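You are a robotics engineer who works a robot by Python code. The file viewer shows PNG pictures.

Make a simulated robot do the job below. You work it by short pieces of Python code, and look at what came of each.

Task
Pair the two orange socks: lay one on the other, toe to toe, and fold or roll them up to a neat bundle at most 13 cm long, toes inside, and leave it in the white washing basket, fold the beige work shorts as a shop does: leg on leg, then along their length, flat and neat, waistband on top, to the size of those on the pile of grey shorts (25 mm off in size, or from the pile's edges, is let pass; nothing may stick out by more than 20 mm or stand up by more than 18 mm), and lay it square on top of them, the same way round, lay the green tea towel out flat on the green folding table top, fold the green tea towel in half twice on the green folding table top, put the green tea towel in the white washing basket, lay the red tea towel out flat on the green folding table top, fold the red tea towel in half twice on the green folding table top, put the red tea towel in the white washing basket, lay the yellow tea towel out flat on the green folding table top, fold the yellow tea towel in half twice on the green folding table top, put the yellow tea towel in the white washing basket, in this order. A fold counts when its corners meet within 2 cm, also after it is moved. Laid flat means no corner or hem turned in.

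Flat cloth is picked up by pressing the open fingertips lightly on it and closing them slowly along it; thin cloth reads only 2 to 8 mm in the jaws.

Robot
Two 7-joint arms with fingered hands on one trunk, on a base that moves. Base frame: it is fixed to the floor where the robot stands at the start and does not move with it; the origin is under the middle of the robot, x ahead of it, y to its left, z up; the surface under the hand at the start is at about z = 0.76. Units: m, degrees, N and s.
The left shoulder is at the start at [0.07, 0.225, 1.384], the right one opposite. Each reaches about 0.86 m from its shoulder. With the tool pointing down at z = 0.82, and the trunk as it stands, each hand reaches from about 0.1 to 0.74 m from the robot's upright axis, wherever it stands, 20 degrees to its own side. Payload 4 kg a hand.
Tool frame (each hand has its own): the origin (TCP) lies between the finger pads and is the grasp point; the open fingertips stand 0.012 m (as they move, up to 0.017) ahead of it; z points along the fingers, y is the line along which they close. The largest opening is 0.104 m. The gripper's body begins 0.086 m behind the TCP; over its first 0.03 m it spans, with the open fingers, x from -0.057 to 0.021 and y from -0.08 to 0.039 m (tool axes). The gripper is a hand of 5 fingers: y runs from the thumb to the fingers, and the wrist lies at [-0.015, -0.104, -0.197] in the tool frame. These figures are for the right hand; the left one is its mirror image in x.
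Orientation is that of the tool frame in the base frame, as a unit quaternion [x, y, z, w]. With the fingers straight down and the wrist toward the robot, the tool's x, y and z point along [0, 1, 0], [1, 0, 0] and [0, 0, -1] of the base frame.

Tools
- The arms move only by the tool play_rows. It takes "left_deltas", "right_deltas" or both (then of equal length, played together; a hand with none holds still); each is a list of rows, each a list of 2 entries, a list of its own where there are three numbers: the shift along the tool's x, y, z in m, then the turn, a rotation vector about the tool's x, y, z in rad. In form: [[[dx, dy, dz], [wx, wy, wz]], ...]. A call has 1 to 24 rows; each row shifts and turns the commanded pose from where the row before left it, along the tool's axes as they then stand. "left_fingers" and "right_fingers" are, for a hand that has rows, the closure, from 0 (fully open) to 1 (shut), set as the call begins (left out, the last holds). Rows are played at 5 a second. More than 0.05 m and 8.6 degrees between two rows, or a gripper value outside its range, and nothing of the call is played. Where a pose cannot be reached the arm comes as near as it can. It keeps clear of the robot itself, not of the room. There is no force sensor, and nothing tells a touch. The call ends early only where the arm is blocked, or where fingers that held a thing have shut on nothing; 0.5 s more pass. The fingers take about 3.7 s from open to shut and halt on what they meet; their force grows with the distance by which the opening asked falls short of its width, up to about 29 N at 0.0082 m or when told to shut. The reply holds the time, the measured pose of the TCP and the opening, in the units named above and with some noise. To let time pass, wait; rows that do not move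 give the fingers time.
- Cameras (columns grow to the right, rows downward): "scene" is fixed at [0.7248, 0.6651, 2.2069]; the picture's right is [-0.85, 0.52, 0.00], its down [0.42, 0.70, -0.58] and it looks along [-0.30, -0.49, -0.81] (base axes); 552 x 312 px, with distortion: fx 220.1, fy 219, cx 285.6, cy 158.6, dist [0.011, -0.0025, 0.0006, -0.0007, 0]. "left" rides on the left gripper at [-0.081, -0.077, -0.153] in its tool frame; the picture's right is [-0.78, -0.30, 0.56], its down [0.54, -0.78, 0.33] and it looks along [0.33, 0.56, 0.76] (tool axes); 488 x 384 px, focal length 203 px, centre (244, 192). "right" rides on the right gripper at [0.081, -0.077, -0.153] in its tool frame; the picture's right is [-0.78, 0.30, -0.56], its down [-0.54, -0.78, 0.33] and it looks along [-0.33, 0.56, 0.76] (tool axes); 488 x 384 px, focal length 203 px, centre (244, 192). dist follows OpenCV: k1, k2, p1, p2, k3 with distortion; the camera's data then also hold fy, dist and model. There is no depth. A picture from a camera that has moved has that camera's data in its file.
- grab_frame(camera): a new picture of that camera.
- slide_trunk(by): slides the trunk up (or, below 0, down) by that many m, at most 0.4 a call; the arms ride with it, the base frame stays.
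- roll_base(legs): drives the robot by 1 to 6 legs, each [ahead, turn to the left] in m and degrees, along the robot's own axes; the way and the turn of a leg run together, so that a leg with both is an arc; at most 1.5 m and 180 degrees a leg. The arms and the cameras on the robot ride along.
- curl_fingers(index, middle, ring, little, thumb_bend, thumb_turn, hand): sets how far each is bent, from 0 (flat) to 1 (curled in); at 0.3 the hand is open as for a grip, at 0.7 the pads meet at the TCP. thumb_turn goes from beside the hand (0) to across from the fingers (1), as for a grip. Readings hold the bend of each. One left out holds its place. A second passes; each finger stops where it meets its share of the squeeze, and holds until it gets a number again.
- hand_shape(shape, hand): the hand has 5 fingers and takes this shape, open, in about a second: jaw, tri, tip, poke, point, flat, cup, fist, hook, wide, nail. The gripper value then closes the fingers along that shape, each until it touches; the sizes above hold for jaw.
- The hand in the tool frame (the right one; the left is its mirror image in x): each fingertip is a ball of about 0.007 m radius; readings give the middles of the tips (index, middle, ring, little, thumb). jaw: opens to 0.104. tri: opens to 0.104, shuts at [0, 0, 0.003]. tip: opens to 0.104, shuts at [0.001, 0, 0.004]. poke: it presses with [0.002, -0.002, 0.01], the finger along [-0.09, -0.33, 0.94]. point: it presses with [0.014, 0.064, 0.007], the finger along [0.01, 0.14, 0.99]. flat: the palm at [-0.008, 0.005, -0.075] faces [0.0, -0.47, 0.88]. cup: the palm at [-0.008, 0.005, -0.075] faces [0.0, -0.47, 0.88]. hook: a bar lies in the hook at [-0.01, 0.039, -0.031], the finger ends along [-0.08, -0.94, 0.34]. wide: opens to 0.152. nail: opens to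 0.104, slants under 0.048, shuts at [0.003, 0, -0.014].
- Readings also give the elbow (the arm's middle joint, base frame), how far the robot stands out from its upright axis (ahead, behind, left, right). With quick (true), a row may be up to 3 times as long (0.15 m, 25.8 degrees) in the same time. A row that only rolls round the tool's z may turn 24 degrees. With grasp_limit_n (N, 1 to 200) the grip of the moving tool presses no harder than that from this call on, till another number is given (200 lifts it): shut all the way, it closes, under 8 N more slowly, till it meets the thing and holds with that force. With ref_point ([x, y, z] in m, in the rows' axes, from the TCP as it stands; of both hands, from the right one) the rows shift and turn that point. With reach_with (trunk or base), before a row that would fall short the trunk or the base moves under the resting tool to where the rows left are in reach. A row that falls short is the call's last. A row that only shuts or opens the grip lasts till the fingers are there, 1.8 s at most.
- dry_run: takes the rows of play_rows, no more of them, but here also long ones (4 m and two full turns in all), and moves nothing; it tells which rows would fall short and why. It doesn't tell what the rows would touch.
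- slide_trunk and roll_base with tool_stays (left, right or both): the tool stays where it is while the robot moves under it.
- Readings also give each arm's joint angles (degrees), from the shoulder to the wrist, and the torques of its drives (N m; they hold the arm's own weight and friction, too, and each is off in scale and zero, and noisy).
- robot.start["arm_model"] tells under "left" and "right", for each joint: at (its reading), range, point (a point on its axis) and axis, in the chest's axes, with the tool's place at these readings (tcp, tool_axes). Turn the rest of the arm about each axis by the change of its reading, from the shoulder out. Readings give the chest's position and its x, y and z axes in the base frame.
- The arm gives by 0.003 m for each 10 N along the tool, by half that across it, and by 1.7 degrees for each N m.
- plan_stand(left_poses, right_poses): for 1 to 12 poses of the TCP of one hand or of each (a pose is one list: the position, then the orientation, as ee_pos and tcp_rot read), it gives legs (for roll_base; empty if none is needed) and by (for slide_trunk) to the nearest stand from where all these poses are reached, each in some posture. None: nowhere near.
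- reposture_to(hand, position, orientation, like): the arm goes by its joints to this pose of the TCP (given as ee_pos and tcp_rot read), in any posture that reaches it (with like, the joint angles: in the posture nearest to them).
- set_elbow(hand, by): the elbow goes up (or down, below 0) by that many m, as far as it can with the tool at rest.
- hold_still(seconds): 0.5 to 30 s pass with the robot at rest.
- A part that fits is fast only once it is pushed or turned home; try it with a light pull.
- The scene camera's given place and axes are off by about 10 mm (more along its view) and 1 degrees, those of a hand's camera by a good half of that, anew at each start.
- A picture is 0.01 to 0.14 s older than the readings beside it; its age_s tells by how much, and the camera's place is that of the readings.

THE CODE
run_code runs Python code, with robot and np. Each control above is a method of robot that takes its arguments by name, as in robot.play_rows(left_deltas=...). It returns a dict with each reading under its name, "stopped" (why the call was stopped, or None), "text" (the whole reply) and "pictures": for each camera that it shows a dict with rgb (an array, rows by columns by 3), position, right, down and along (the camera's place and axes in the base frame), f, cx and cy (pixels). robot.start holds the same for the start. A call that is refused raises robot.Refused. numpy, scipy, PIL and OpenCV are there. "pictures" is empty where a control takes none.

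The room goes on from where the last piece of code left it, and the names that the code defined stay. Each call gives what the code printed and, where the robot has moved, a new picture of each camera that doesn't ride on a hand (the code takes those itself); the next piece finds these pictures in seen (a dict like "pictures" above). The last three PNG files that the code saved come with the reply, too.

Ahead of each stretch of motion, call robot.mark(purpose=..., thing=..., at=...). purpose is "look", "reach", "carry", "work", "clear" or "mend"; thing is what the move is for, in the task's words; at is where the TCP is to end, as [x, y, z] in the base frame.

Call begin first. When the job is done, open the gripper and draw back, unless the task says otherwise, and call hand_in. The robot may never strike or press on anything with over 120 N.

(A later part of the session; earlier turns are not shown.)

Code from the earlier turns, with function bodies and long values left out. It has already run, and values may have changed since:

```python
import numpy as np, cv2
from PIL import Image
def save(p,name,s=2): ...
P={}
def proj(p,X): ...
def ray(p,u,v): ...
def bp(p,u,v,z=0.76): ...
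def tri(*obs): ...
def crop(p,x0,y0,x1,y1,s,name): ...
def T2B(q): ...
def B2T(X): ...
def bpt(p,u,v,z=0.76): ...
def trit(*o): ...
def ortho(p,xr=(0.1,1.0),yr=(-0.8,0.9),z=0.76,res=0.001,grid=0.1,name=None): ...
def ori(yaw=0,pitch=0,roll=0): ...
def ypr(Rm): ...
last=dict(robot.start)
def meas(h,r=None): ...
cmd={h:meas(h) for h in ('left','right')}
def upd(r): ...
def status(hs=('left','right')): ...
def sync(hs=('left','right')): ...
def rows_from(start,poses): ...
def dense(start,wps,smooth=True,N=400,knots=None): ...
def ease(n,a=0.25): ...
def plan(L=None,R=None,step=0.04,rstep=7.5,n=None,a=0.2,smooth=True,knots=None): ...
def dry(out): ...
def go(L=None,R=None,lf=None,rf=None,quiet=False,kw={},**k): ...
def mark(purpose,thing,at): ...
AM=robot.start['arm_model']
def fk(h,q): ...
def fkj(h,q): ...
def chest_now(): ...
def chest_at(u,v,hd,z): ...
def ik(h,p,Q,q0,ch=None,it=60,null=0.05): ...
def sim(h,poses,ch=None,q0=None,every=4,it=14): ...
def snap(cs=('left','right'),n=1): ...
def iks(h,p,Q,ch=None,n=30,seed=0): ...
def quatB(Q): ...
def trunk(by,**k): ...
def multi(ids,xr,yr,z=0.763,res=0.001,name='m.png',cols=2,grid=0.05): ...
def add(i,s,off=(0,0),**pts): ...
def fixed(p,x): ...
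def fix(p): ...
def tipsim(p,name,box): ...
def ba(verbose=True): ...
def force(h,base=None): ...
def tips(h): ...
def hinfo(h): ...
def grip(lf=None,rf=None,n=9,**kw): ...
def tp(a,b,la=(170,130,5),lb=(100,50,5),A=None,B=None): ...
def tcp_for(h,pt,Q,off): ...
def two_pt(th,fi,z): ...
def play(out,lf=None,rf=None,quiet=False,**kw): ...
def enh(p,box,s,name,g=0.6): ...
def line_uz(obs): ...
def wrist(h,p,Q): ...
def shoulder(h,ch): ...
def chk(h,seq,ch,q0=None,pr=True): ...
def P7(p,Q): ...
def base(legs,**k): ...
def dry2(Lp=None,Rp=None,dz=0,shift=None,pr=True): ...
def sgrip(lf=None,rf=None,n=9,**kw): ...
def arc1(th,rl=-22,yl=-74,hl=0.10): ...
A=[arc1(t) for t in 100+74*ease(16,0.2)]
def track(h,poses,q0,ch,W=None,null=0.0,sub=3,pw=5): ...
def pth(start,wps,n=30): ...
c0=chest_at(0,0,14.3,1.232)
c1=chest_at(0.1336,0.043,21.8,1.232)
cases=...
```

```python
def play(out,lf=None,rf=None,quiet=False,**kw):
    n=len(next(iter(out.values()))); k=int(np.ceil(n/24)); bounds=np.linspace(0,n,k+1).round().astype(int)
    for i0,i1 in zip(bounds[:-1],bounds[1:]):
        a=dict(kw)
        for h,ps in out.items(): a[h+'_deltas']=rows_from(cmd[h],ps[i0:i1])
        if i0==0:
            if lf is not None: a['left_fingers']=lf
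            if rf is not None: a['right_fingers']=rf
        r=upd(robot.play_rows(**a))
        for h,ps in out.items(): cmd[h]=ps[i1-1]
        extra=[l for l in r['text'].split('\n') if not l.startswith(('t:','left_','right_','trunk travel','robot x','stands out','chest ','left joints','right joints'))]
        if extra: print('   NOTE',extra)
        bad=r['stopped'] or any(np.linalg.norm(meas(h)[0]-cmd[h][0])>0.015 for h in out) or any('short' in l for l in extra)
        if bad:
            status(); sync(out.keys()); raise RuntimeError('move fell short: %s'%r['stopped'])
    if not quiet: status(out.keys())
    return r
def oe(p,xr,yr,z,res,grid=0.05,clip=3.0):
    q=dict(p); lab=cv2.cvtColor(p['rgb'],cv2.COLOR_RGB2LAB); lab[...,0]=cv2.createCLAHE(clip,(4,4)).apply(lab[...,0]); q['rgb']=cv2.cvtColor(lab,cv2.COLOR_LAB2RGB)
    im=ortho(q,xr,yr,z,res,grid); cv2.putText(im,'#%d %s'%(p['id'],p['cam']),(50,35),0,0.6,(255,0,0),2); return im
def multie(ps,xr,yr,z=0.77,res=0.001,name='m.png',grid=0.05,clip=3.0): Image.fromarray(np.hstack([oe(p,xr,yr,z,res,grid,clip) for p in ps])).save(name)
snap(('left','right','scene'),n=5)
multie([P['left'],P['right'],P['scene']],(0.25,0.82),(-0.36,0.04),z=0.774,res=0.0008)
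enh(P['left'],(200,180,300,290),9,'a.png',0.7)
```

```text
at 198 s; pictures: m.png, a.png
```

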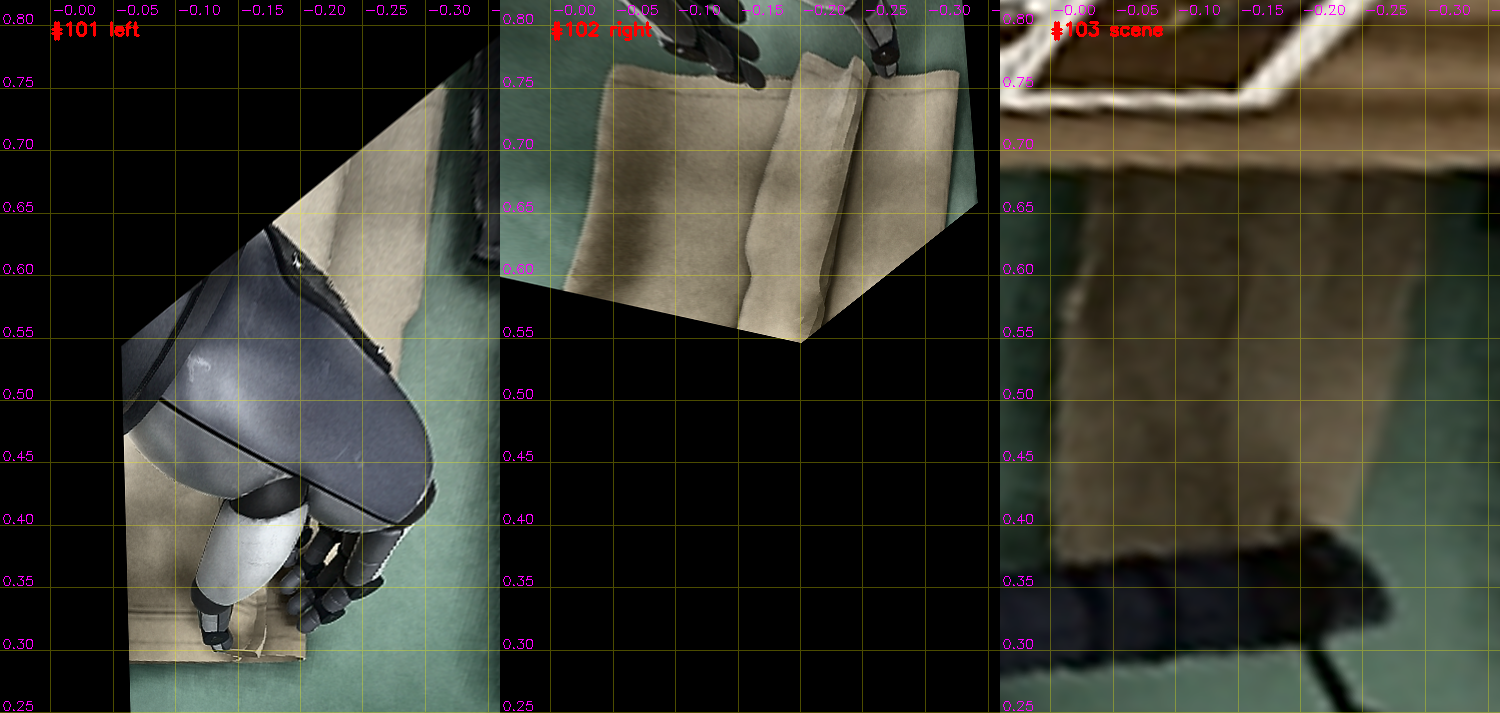

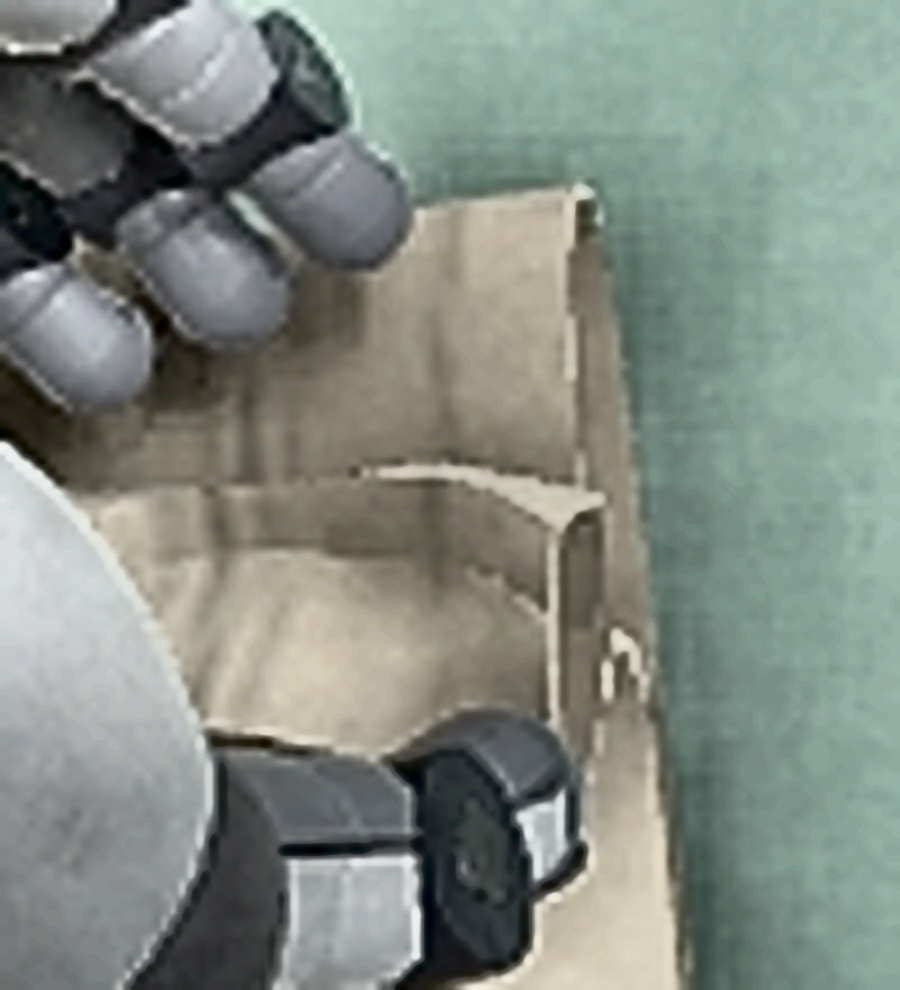

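```python
mark('work','beige work shorts',[0.68,-0.33,0.785])
base([[0.0,-22]],tool_stays='both'); sync()
QR=ori(85,-10,-12); offR=[-0.002,0.046,0.004]
QL=ori(-80,10,-8); offL=[0.0,-0.031,0.0025]
def strokes(uR,v0R,v1R,uL,v0L,v1L,zc=0.7785):
    Rw=[(tcp_for('right',[uR,v0R+0.006,zc+0.016],QR,offR),QR),(tcp_for('right',[uR,v0R,zc],QR,offR),QR),(tcp_for('right',[uR-0.01,v1R,zc],QR,offR),QR)]
    Lw=[(tcp_for('left',[uL,v0L+0.006,zc+0.016],QL,offL),QL),(tcp_for('left',[uL,v0L,zc],QL,offL),QL),(tcp_for('left',[uL-0.015,v1L,zc],QL,offL),QL)]
    return Lw,Rw
Lw,Rw=strokes(0.68,-0.155,-0.305,0.41,-0.118,-0.245)
dry2(Lw,Rw)
for (p,Q),h in ((Lw[1],'left'),(Rw[1],'right')): print((p+np.array(last[h+'_fingertips'])@Q.T).round(3))
```

```text
left T [ 0.3139 -0.1611  0.7956] ypr [-73.7  -0.3 -21.4] err mm [ 0.5  0.9 -0.7] gap 0.0466 elbow [0.393 0.272 0.962] q [35.2, 4.1, -92.6, 102.4, 37.4, -53.6, 29.8]
right T [ 0.7467 -0.222   0.7976] ypr [ 89.8  -0.8 -17.6] err mm [ 1.   2.7 -0.1] gap 0.077 elbow [ 0.408 -0.387  1.074] q [50.0, 41.4, -61.5, 61.5, 101.9, -55.6, -96.2]
 t 201.9 base [0.1408, 0.0109, -14.4] chest [0.1337 0.0428 1.2329] stopped None
base T [0.1337 0.0453] -0.09999999999999964
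   every row is in reach
[[ 0.415 -0.178  0.788]
 [ 0.431 -0.176  0.786]
 [ 0.448 -0.174  0.788]
 [ 0.464 -0.171  0.798]
 [ 0.41  -0.118  0.779]]
[[ 0.673 -0.155  0.777]
 [ 0.69  -0.156  0.781]
 [ 0.705 -0.156  0.787]
 [ 0.717 -0.152  0.803]
 [ 0.669 -0.248  0.795]]
at 202 s; pictures: scene
```

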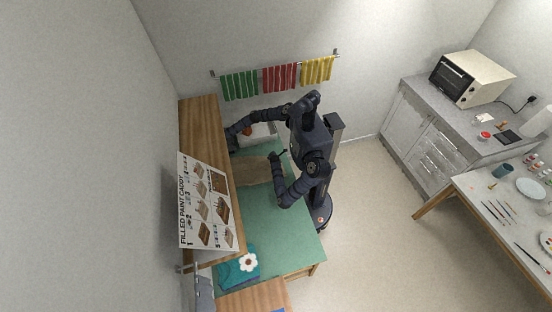

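```python
QR=ori(85,-12,-6); QL=ori(-80,18,-5)
Lw,Rw=strokes(0.68,-0.153,-0.265,0.41,-0.116,-0.205,zc=0.778)
if dry2(Lw,Rw):
    go(L=[(cmd['left'][0]+[0.03,0.005,0.012],None),Lw[0],Lw[1]],R=[(cmd['right'][0]+[-0.02,0.005,0.012],None),Rw[0],Rw[1]],n=11,quiet=True)
    go(L=[Lw[2]],R=[Rw[2]],n=12,a=0.1)
    snap(('left','right','scene'),n=3); save(P['left'],'left.png'); save(P['right'],'right.png')
    multie([P['left'],P['right'],P['scene']],(0.25,0.82),(-0.36,0.04),z=0.772,res=0.0008)
```

```text
every row is in reach
left T [ 0.4001 -0.2332  0.7896] ypr [-80.3  17.9  -4.9] err mm [-0.1  0.  -0.3] gap 0.0468 elbow [0.394 0.239 0.965] q [35.3, -1.6, -90.7, 87.9, 27.7, -34.4, 14.9]
right T [ 0.6646 -0.3089  0.7913] ypr [ 85.2 -12.   -6.1] err mm [ 0.8 -0.1  0. ] gap 0.077 elbow [ 0.366 -0.438  1.103] q [49.0, 54.1, -66.6, 73.3, 95.3, -60.7, -80.3]
 t 207.3 base [0.1408, 0.0109, -14.4] chest [0.1338 0.0431 1.2333] stopped None
at 207 s; pictures: scene, left.png, right.png, m.png
```

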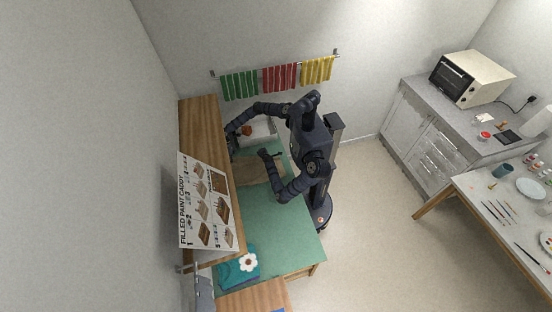

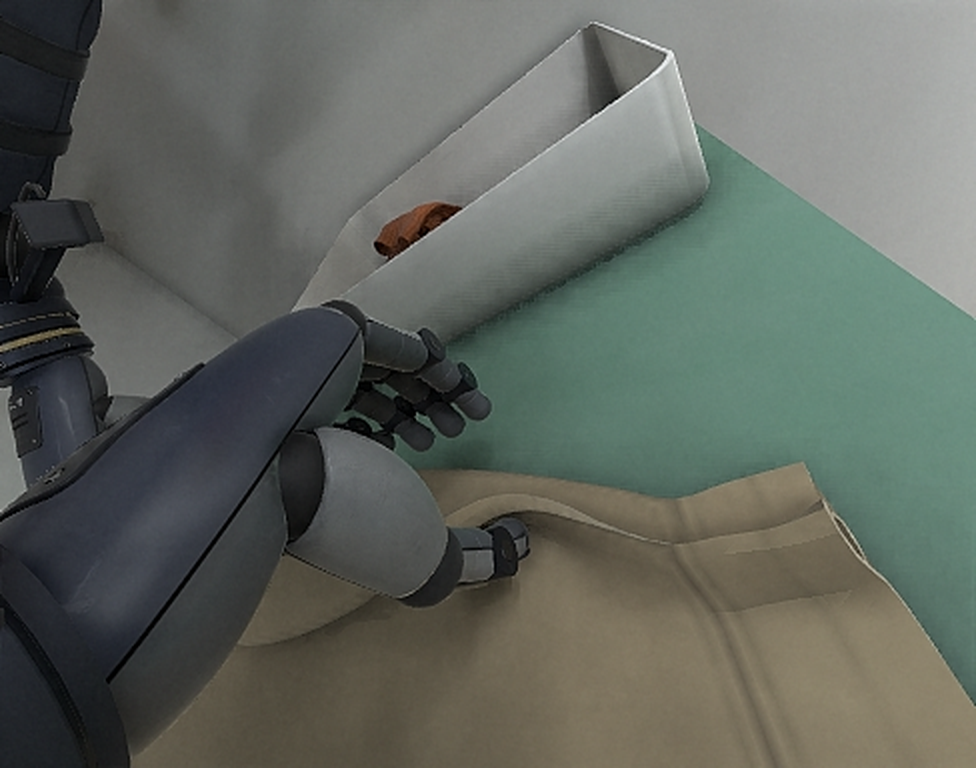

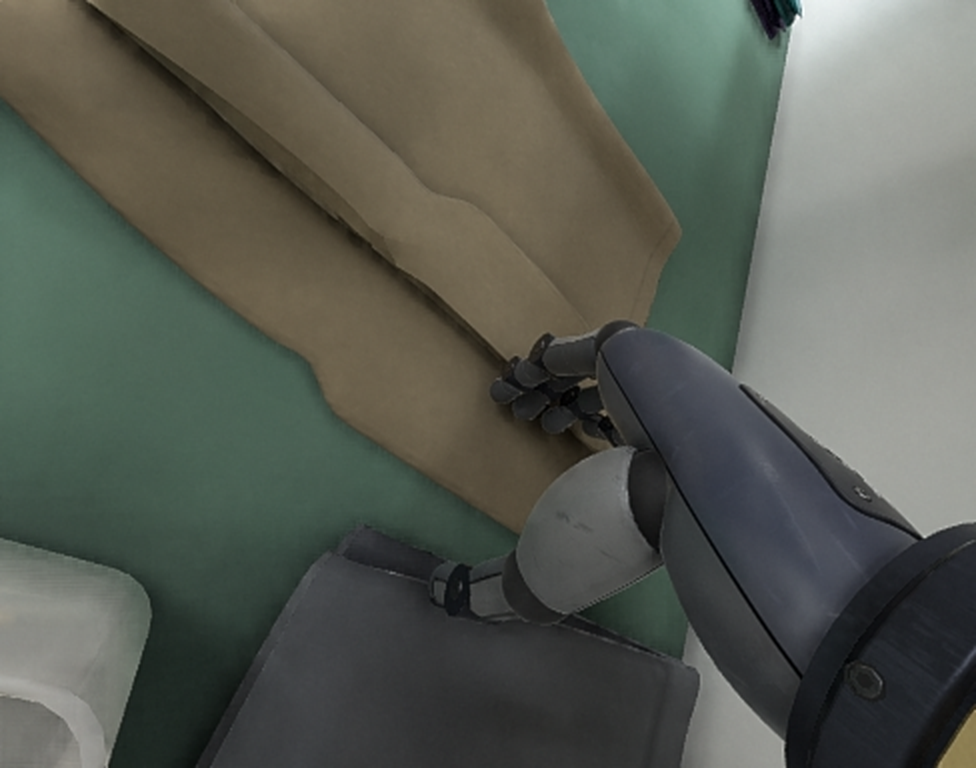

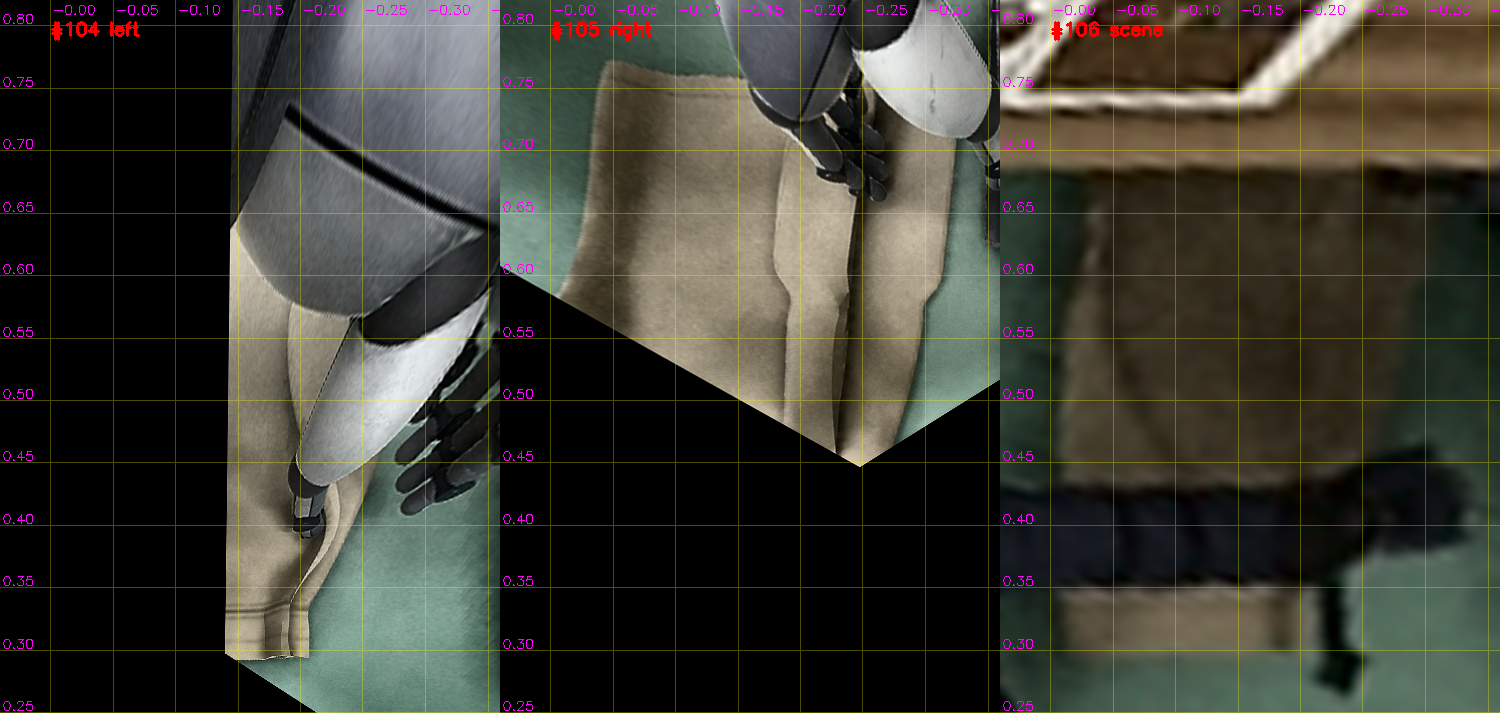

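```python
mark('work','beige work shorts',[0.57,-0.29,0.79])
def TL(u,v,Q,z=0.779): return (tcp_for('left',[u,v,z],Q,offL),Q)
Lw=[TL(0.425,-0.226,ori(-76,19,-3)),TL(0.49,-0.245,ori(-68,21,0)),TL(0.575,-0.262,ori(-62,24,3))]
Rw=[([0.69,-0.31,0.83],ori(85,-8,-12)),([0.735,-0.31,0.86],ori(85,-6,-20)),([0.76,-0.31,0.865],ori(85,-6,-24))]
o=plan(L=Lw,R=Rw,n=18,a=0.15)
if dry2(o['left'],o['right']):
    play(o)
    snap(('left','right'),n=3); save(P['left'],'left.png'); save(P['right'],'right.png')
    multie([P['left'],P['right']],(0.25,0.82),(-0.38,0.04),z=0.772,res=0.0008)
```

```text
every row is in reach
left T [ 0.5852 -0.286   0.7938] ypr [-62.4  23.9   3.1] err mm [-2.5  0.1 -0.1] gap 0.0468 elbow [0.445 0.158 1.036] q [51.3, -16.0, -99.7, 56.4, 1.0, -22.6, 61.2]
right T [ 0.7608 -0.3103  0.8646] ypr [ 85.1  -6.2 -23.9] err mm [ 0.8 -0.3 -0.4] gap 0.0762 elbow [ 0.384 -0.431  1.113] q [53.6, 52.0, -60.3, 68.0, 99.5, -55.4, -93.9]
 t 212.1 base [0.1408, 0.0109, -14.4] chest [0.1337 0.043  1.2333] stopped None
at 212 s; pictures: scene, left.png, right.png, m.png
```

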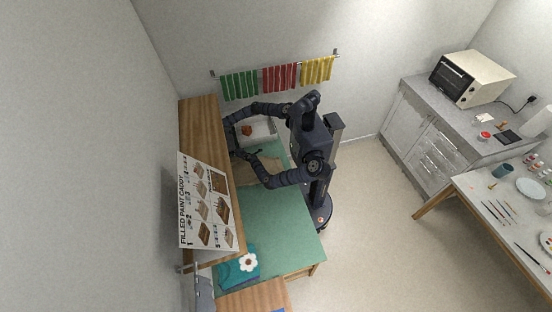

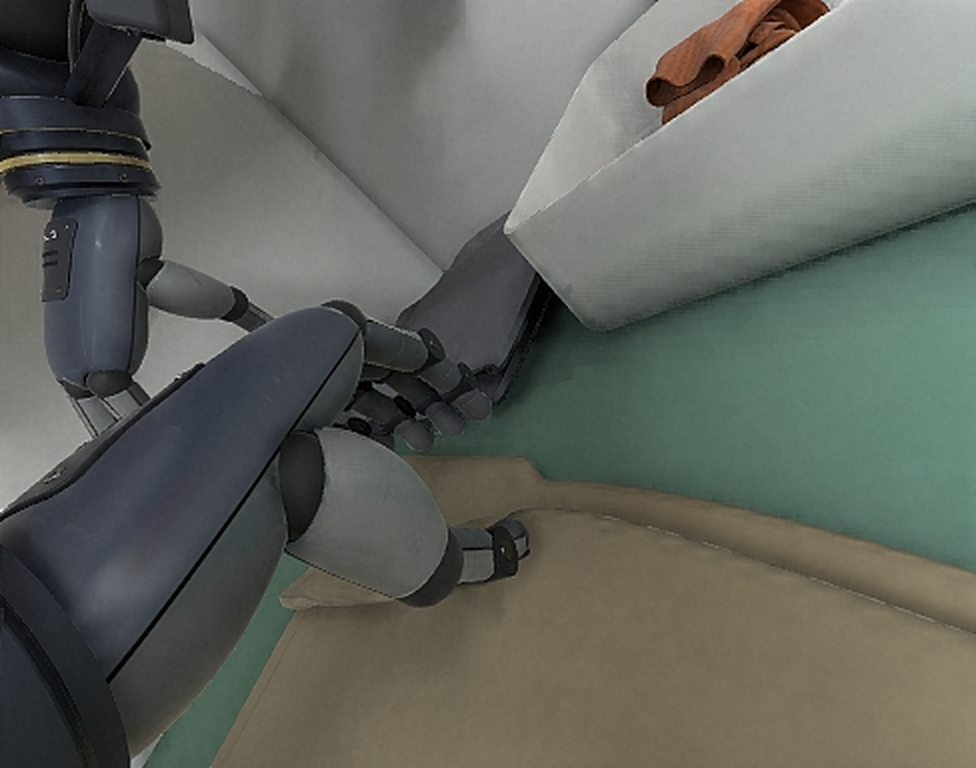

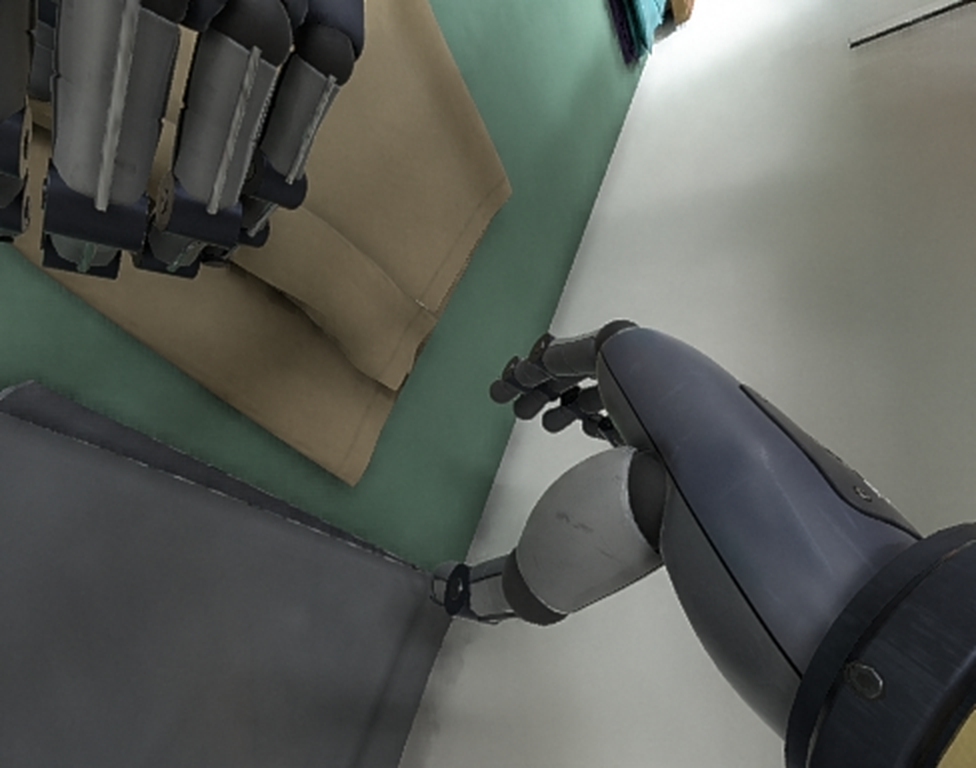

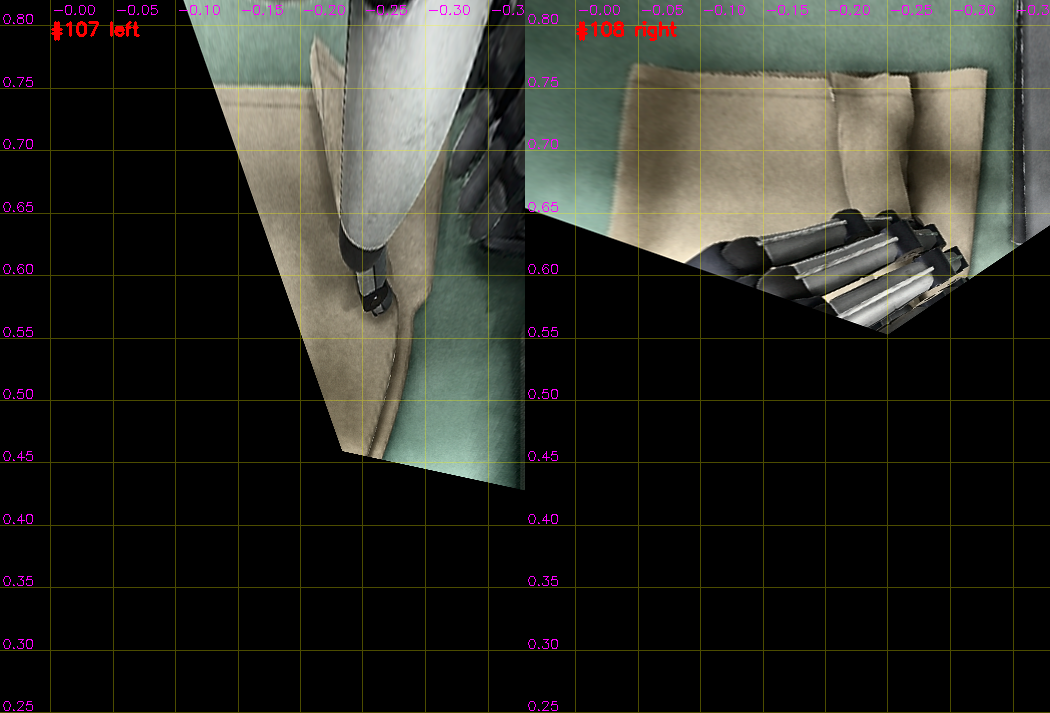

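```python
mark('clear','beige work shorts',[0.45,-0.06,0.90])
o=plan(L=[([0.575,-0.275,0.83],ori(-62,22,3)),([0.46,-0.06,0.90],ori(-55,10,0))],n=10)
play(o)
QR=ori(80,-12,-3)
def TR(u,v,Q,z=0.778): return (tcp_for('right',[u,v,z],Q,offR),Q)
mark('work','beige work shorts',TR(0.76,-0.29,QR)[0])
o=plan(R=[TR(0.62,-0.255,QR,0.835),TR(0.535,-0.245,QR,0.805)],n=10)
if dry2(None,o['right']):
    play(o)
    snap(('left','right'),n=3); save(P['left'],'left.png'); save(P['right'],'right.png')
    multie([P['left'],P['right']],(0.25,0.82),(-0.38,0.04),z=0.772,res=0.0008)
```

```text
left T [ 0.4587 -0.06    0.9008] ypr [-55.2   9.9  -0. ] err mm [-1.3  0.   0.8] gap 0.0468 elbow [0.452 0.363 1.038] q [51.9, 20.2, -91.2, 127.2, 16.3, -68.9, 52.7]
 t 214.6 base [0.1408, 0.0109, -14.4] chest [0.1338 0.0428 1.2334] stopped None
   every row is in reach
right T [ 0.525  -0.2893  0.8178] ypr [ 80.4 -12.2  -3.1] err mm [-0.1 -1.2 -0.6] gap 0.0762 elbow [ 0.275 -0.496  1.159] q [40.2, 75.2, -69.7, 107.9, 89.9, -49.5, -58.1]
 t 217.0 base [0.1408, 0.0109, -14.4] chest [0.1337 0.043  1.2327] stopped None
at 217 s; pictures: scene, left.png, right.png, m.png
```

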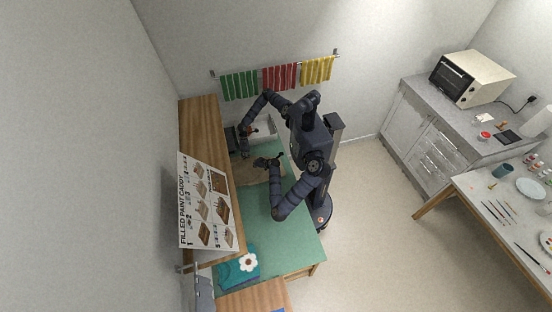

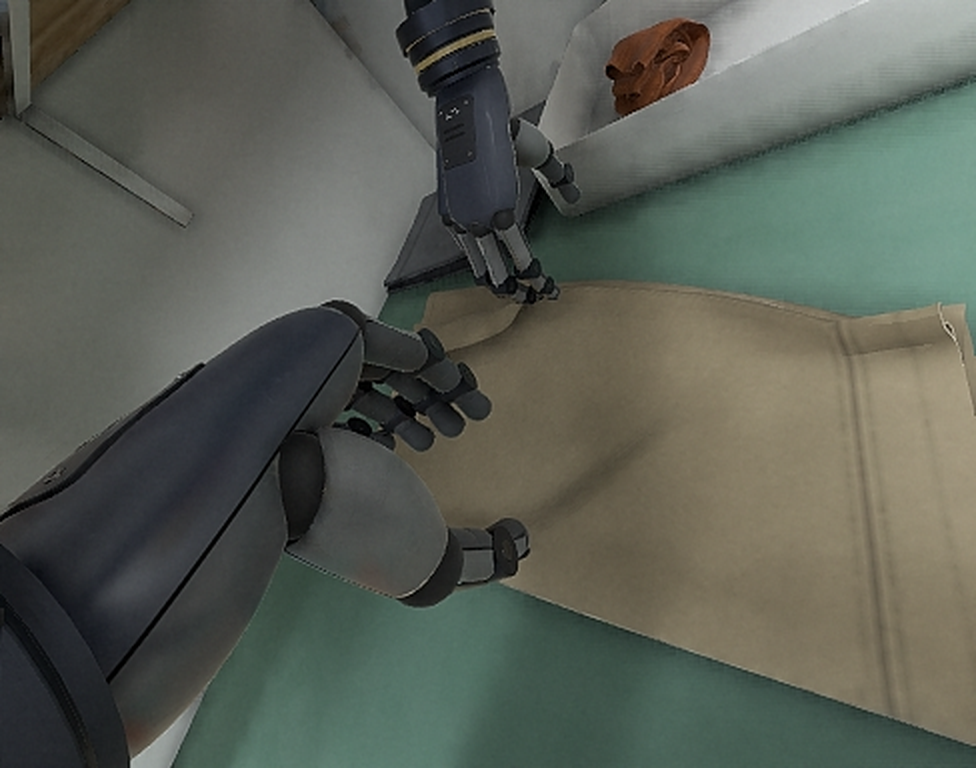

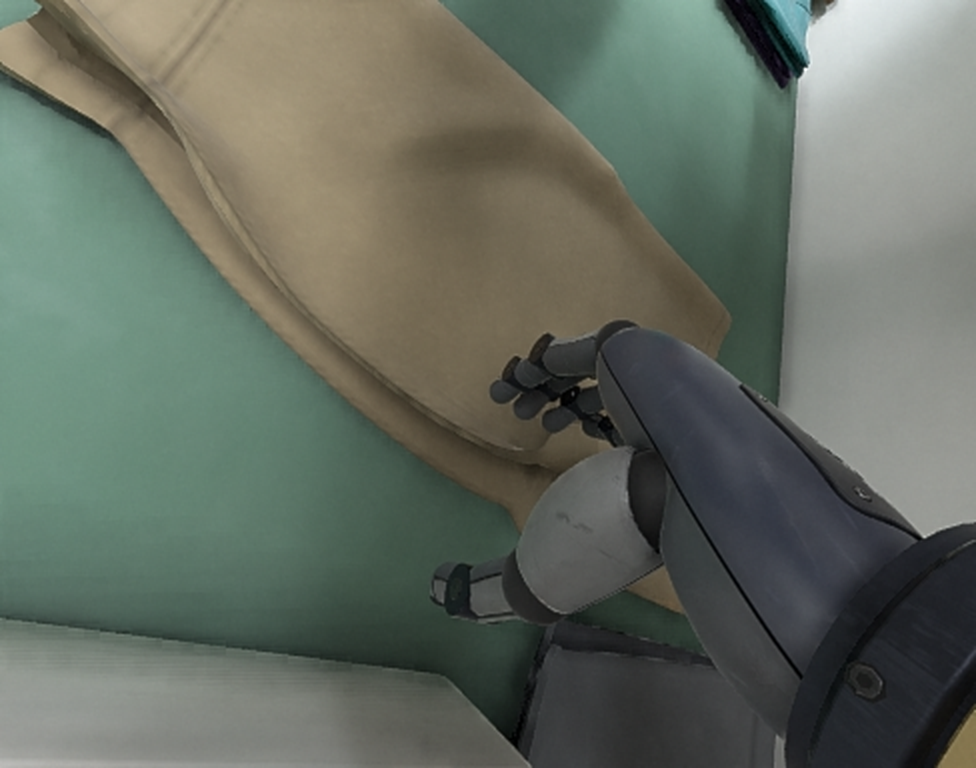

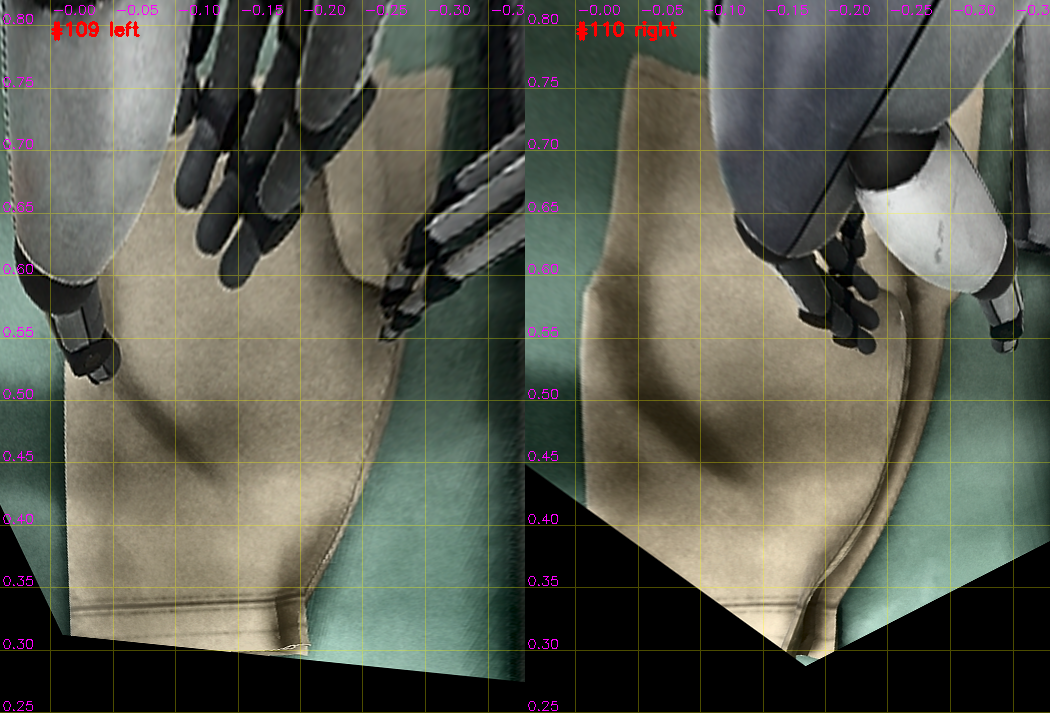

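```python
o=plan(R=[TR(0.545,-0.25,ori(80,-15,-3),0.779),TR(0.60,-0.266,ori(78,-15,-4),0.7785),TR(0.68,-0.279,ori(74,-15,-8),0.7785),TR(0.755,-0.288,ori(70,-15,-10),0.7785),TR(0.775,-0.30,ori(70,-12,-18),0.81)],n=23,a=0.1)
if dry2(None,o['right']):
    play(o)
    snap(('left','right'),n=3); save(P['left'],'left.png'); save(P['right'],'right.png')
    multie([P['left'],P['right']],(0.25,0.82),(-0.38,0.04),z=0.771,res=0.0008)
```

```text
every row is in reach
right T [ 0.7578 -0.3411  0.823 ] ypr [ 70.  -11.8 -18.1] err mm [ 0.9 -0.5  0.3] gap 0.0762 elbow [ 0.392 -0.422  1.107] q [54.4, 49.9, -65.1, 63.7, 89.6, -51.8, -74.8]
 t 222.1 base [0.1408, 0.0109, -14.4] chest [0.1336 0.0429 1.2325] stopped None
at 222 s; pictures: scene, left.png, right.png, m.png
```

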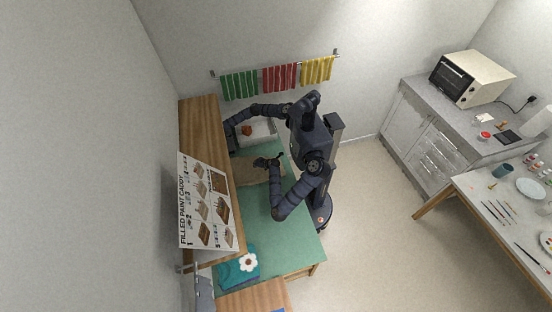

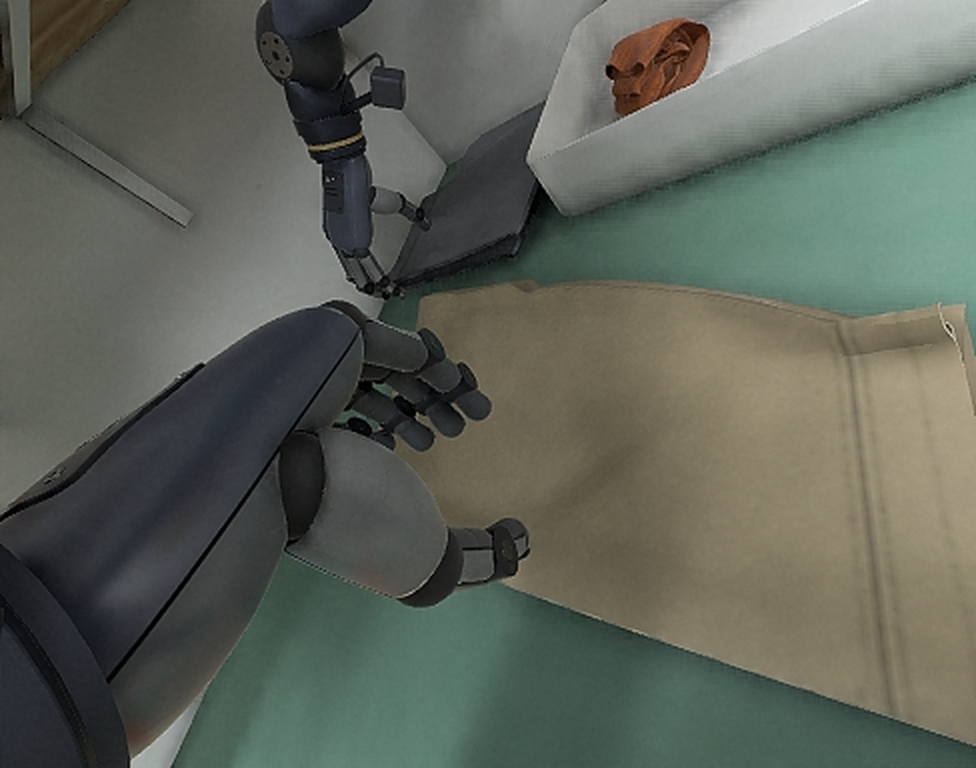

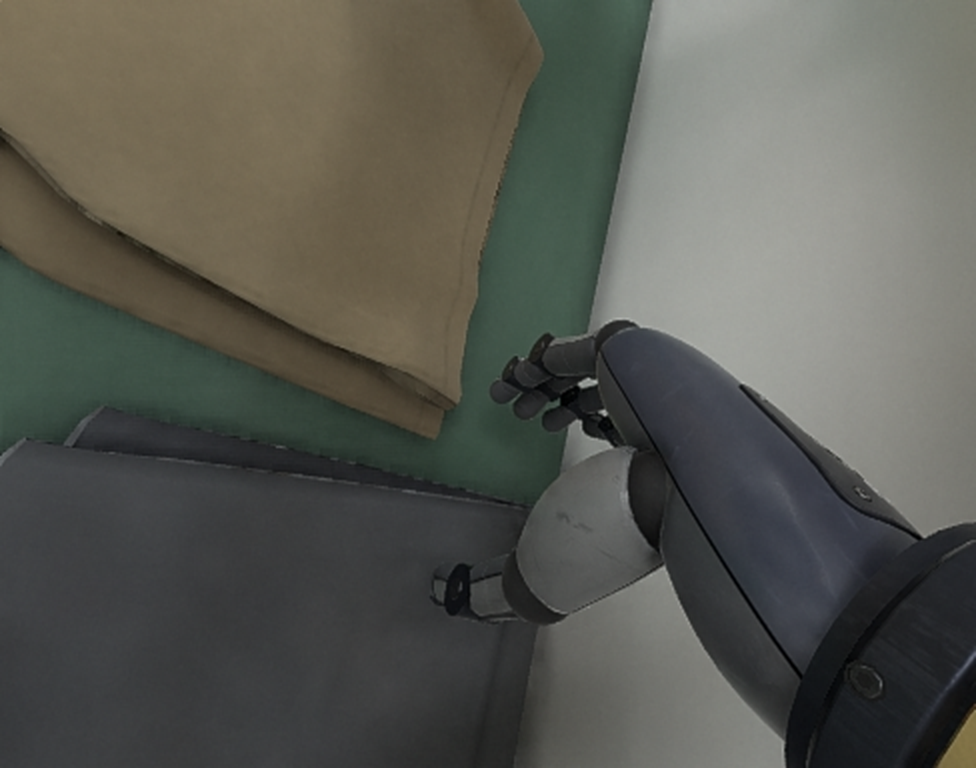

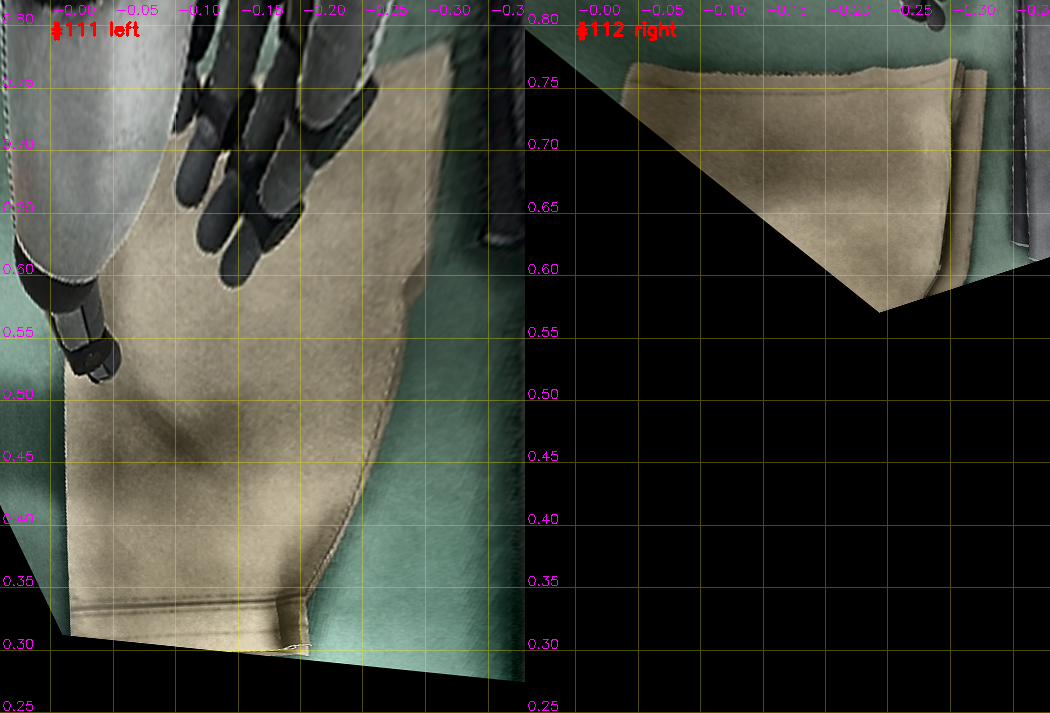

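```python
Q=ori(75,-13,-8)
o=plan(R=[TR(0.735,-0.255,Q,0.80),TR(0.715,-0.245,Q,0.785)],n=6)
play(o,quiet=True); tauR=np.array(last['right_joint torques'])
go(R=[TR(0.715,-0.245,Q,0.771)],n=3,quiet=True); print(force('right',tauR),tips('right')[:,2]-0.007)
snap(('right',),n=3); a0=P['right']
go(R=[TR(0.715,-0.263,Q,0.771)],n=5,quiet=True); print(force('right',tauR),tips('right')[:,2]-0.007)
snap(('right','left'),n=3)
multie([a0,P['right']],(0.55,0.80),(-0.36,-0.02),z=0.767,res=0.0005,grid=0.02)
```

```text
[ 0.4414  0.08   -2.1882] [0.7638 0.7664 0.7726 0.7869 0.7861]
[-0.3386 -0.9426 -0.4738] [0.7633 0.7659 0.7721 0.7863 0.7851]
at 226 s; pictures: scene, m.png
```

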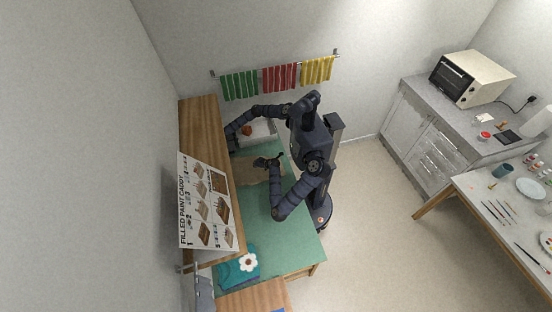

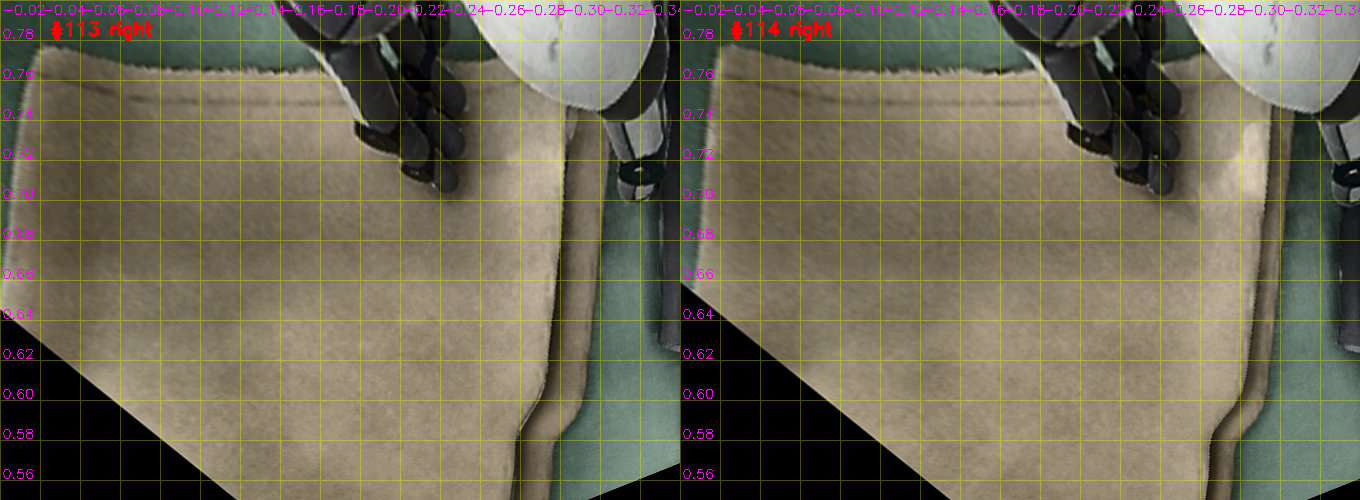

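```python
go(R=[TR(0.715,-0.272,Q,0.771)],n=3,quiet=True)
mark('reach','beige work shorts',[0.33,-0.17,0.80])
go(R=[TR(0.712,-0.272,Q,0.79),([0.64,-0.22,0.87],ori(85,0,-8))],n=8)
snap(('right','left'),n=3)
multie([P['left'],P['right']],(0.25,0.82),(-0.38,0.04),z=0.768,res=0.0008)
# stand for the waistband
for ch in (chest_at(0.0,0.045,-15,1.233),chest_at(-0.02,0.045,-20,1.233),chest_at(0.03,0.045,-20,1.233)):
    print(ch[0]); dry2([([0.33,-0.05,0.772],ori(-25)),([0.40,-0.05,0.92],ori(-25))],[([0.33,-0.175,0.772],ori(25)),([0.40,-0.175,0.92],ori(25))],shift=ch)
```

```text
right T [ 0.6404 -0.2205  0.8697] ypr [84.9  0.1 -8. ] err mm [ 0.4 -0.5 -0.3] gap 0.077 elbow [ 0.344 -0.458  1.118] q [47.5, 59.9, -61.5, 93.2, 100.5, -57.2, -69.4]
 t 229.3 base [0.1408, 0.0109, -14.4] chest [0.1337 0.0428 1.233 ] stopped None
[0.    0.045 1.233]
   every row is in reach
[-0.02   0.045  1.233]
   every row is in reach
[0.03  0.045 1.233]
   every row is in reach
at 229 s; pictures: scene, m.png
```

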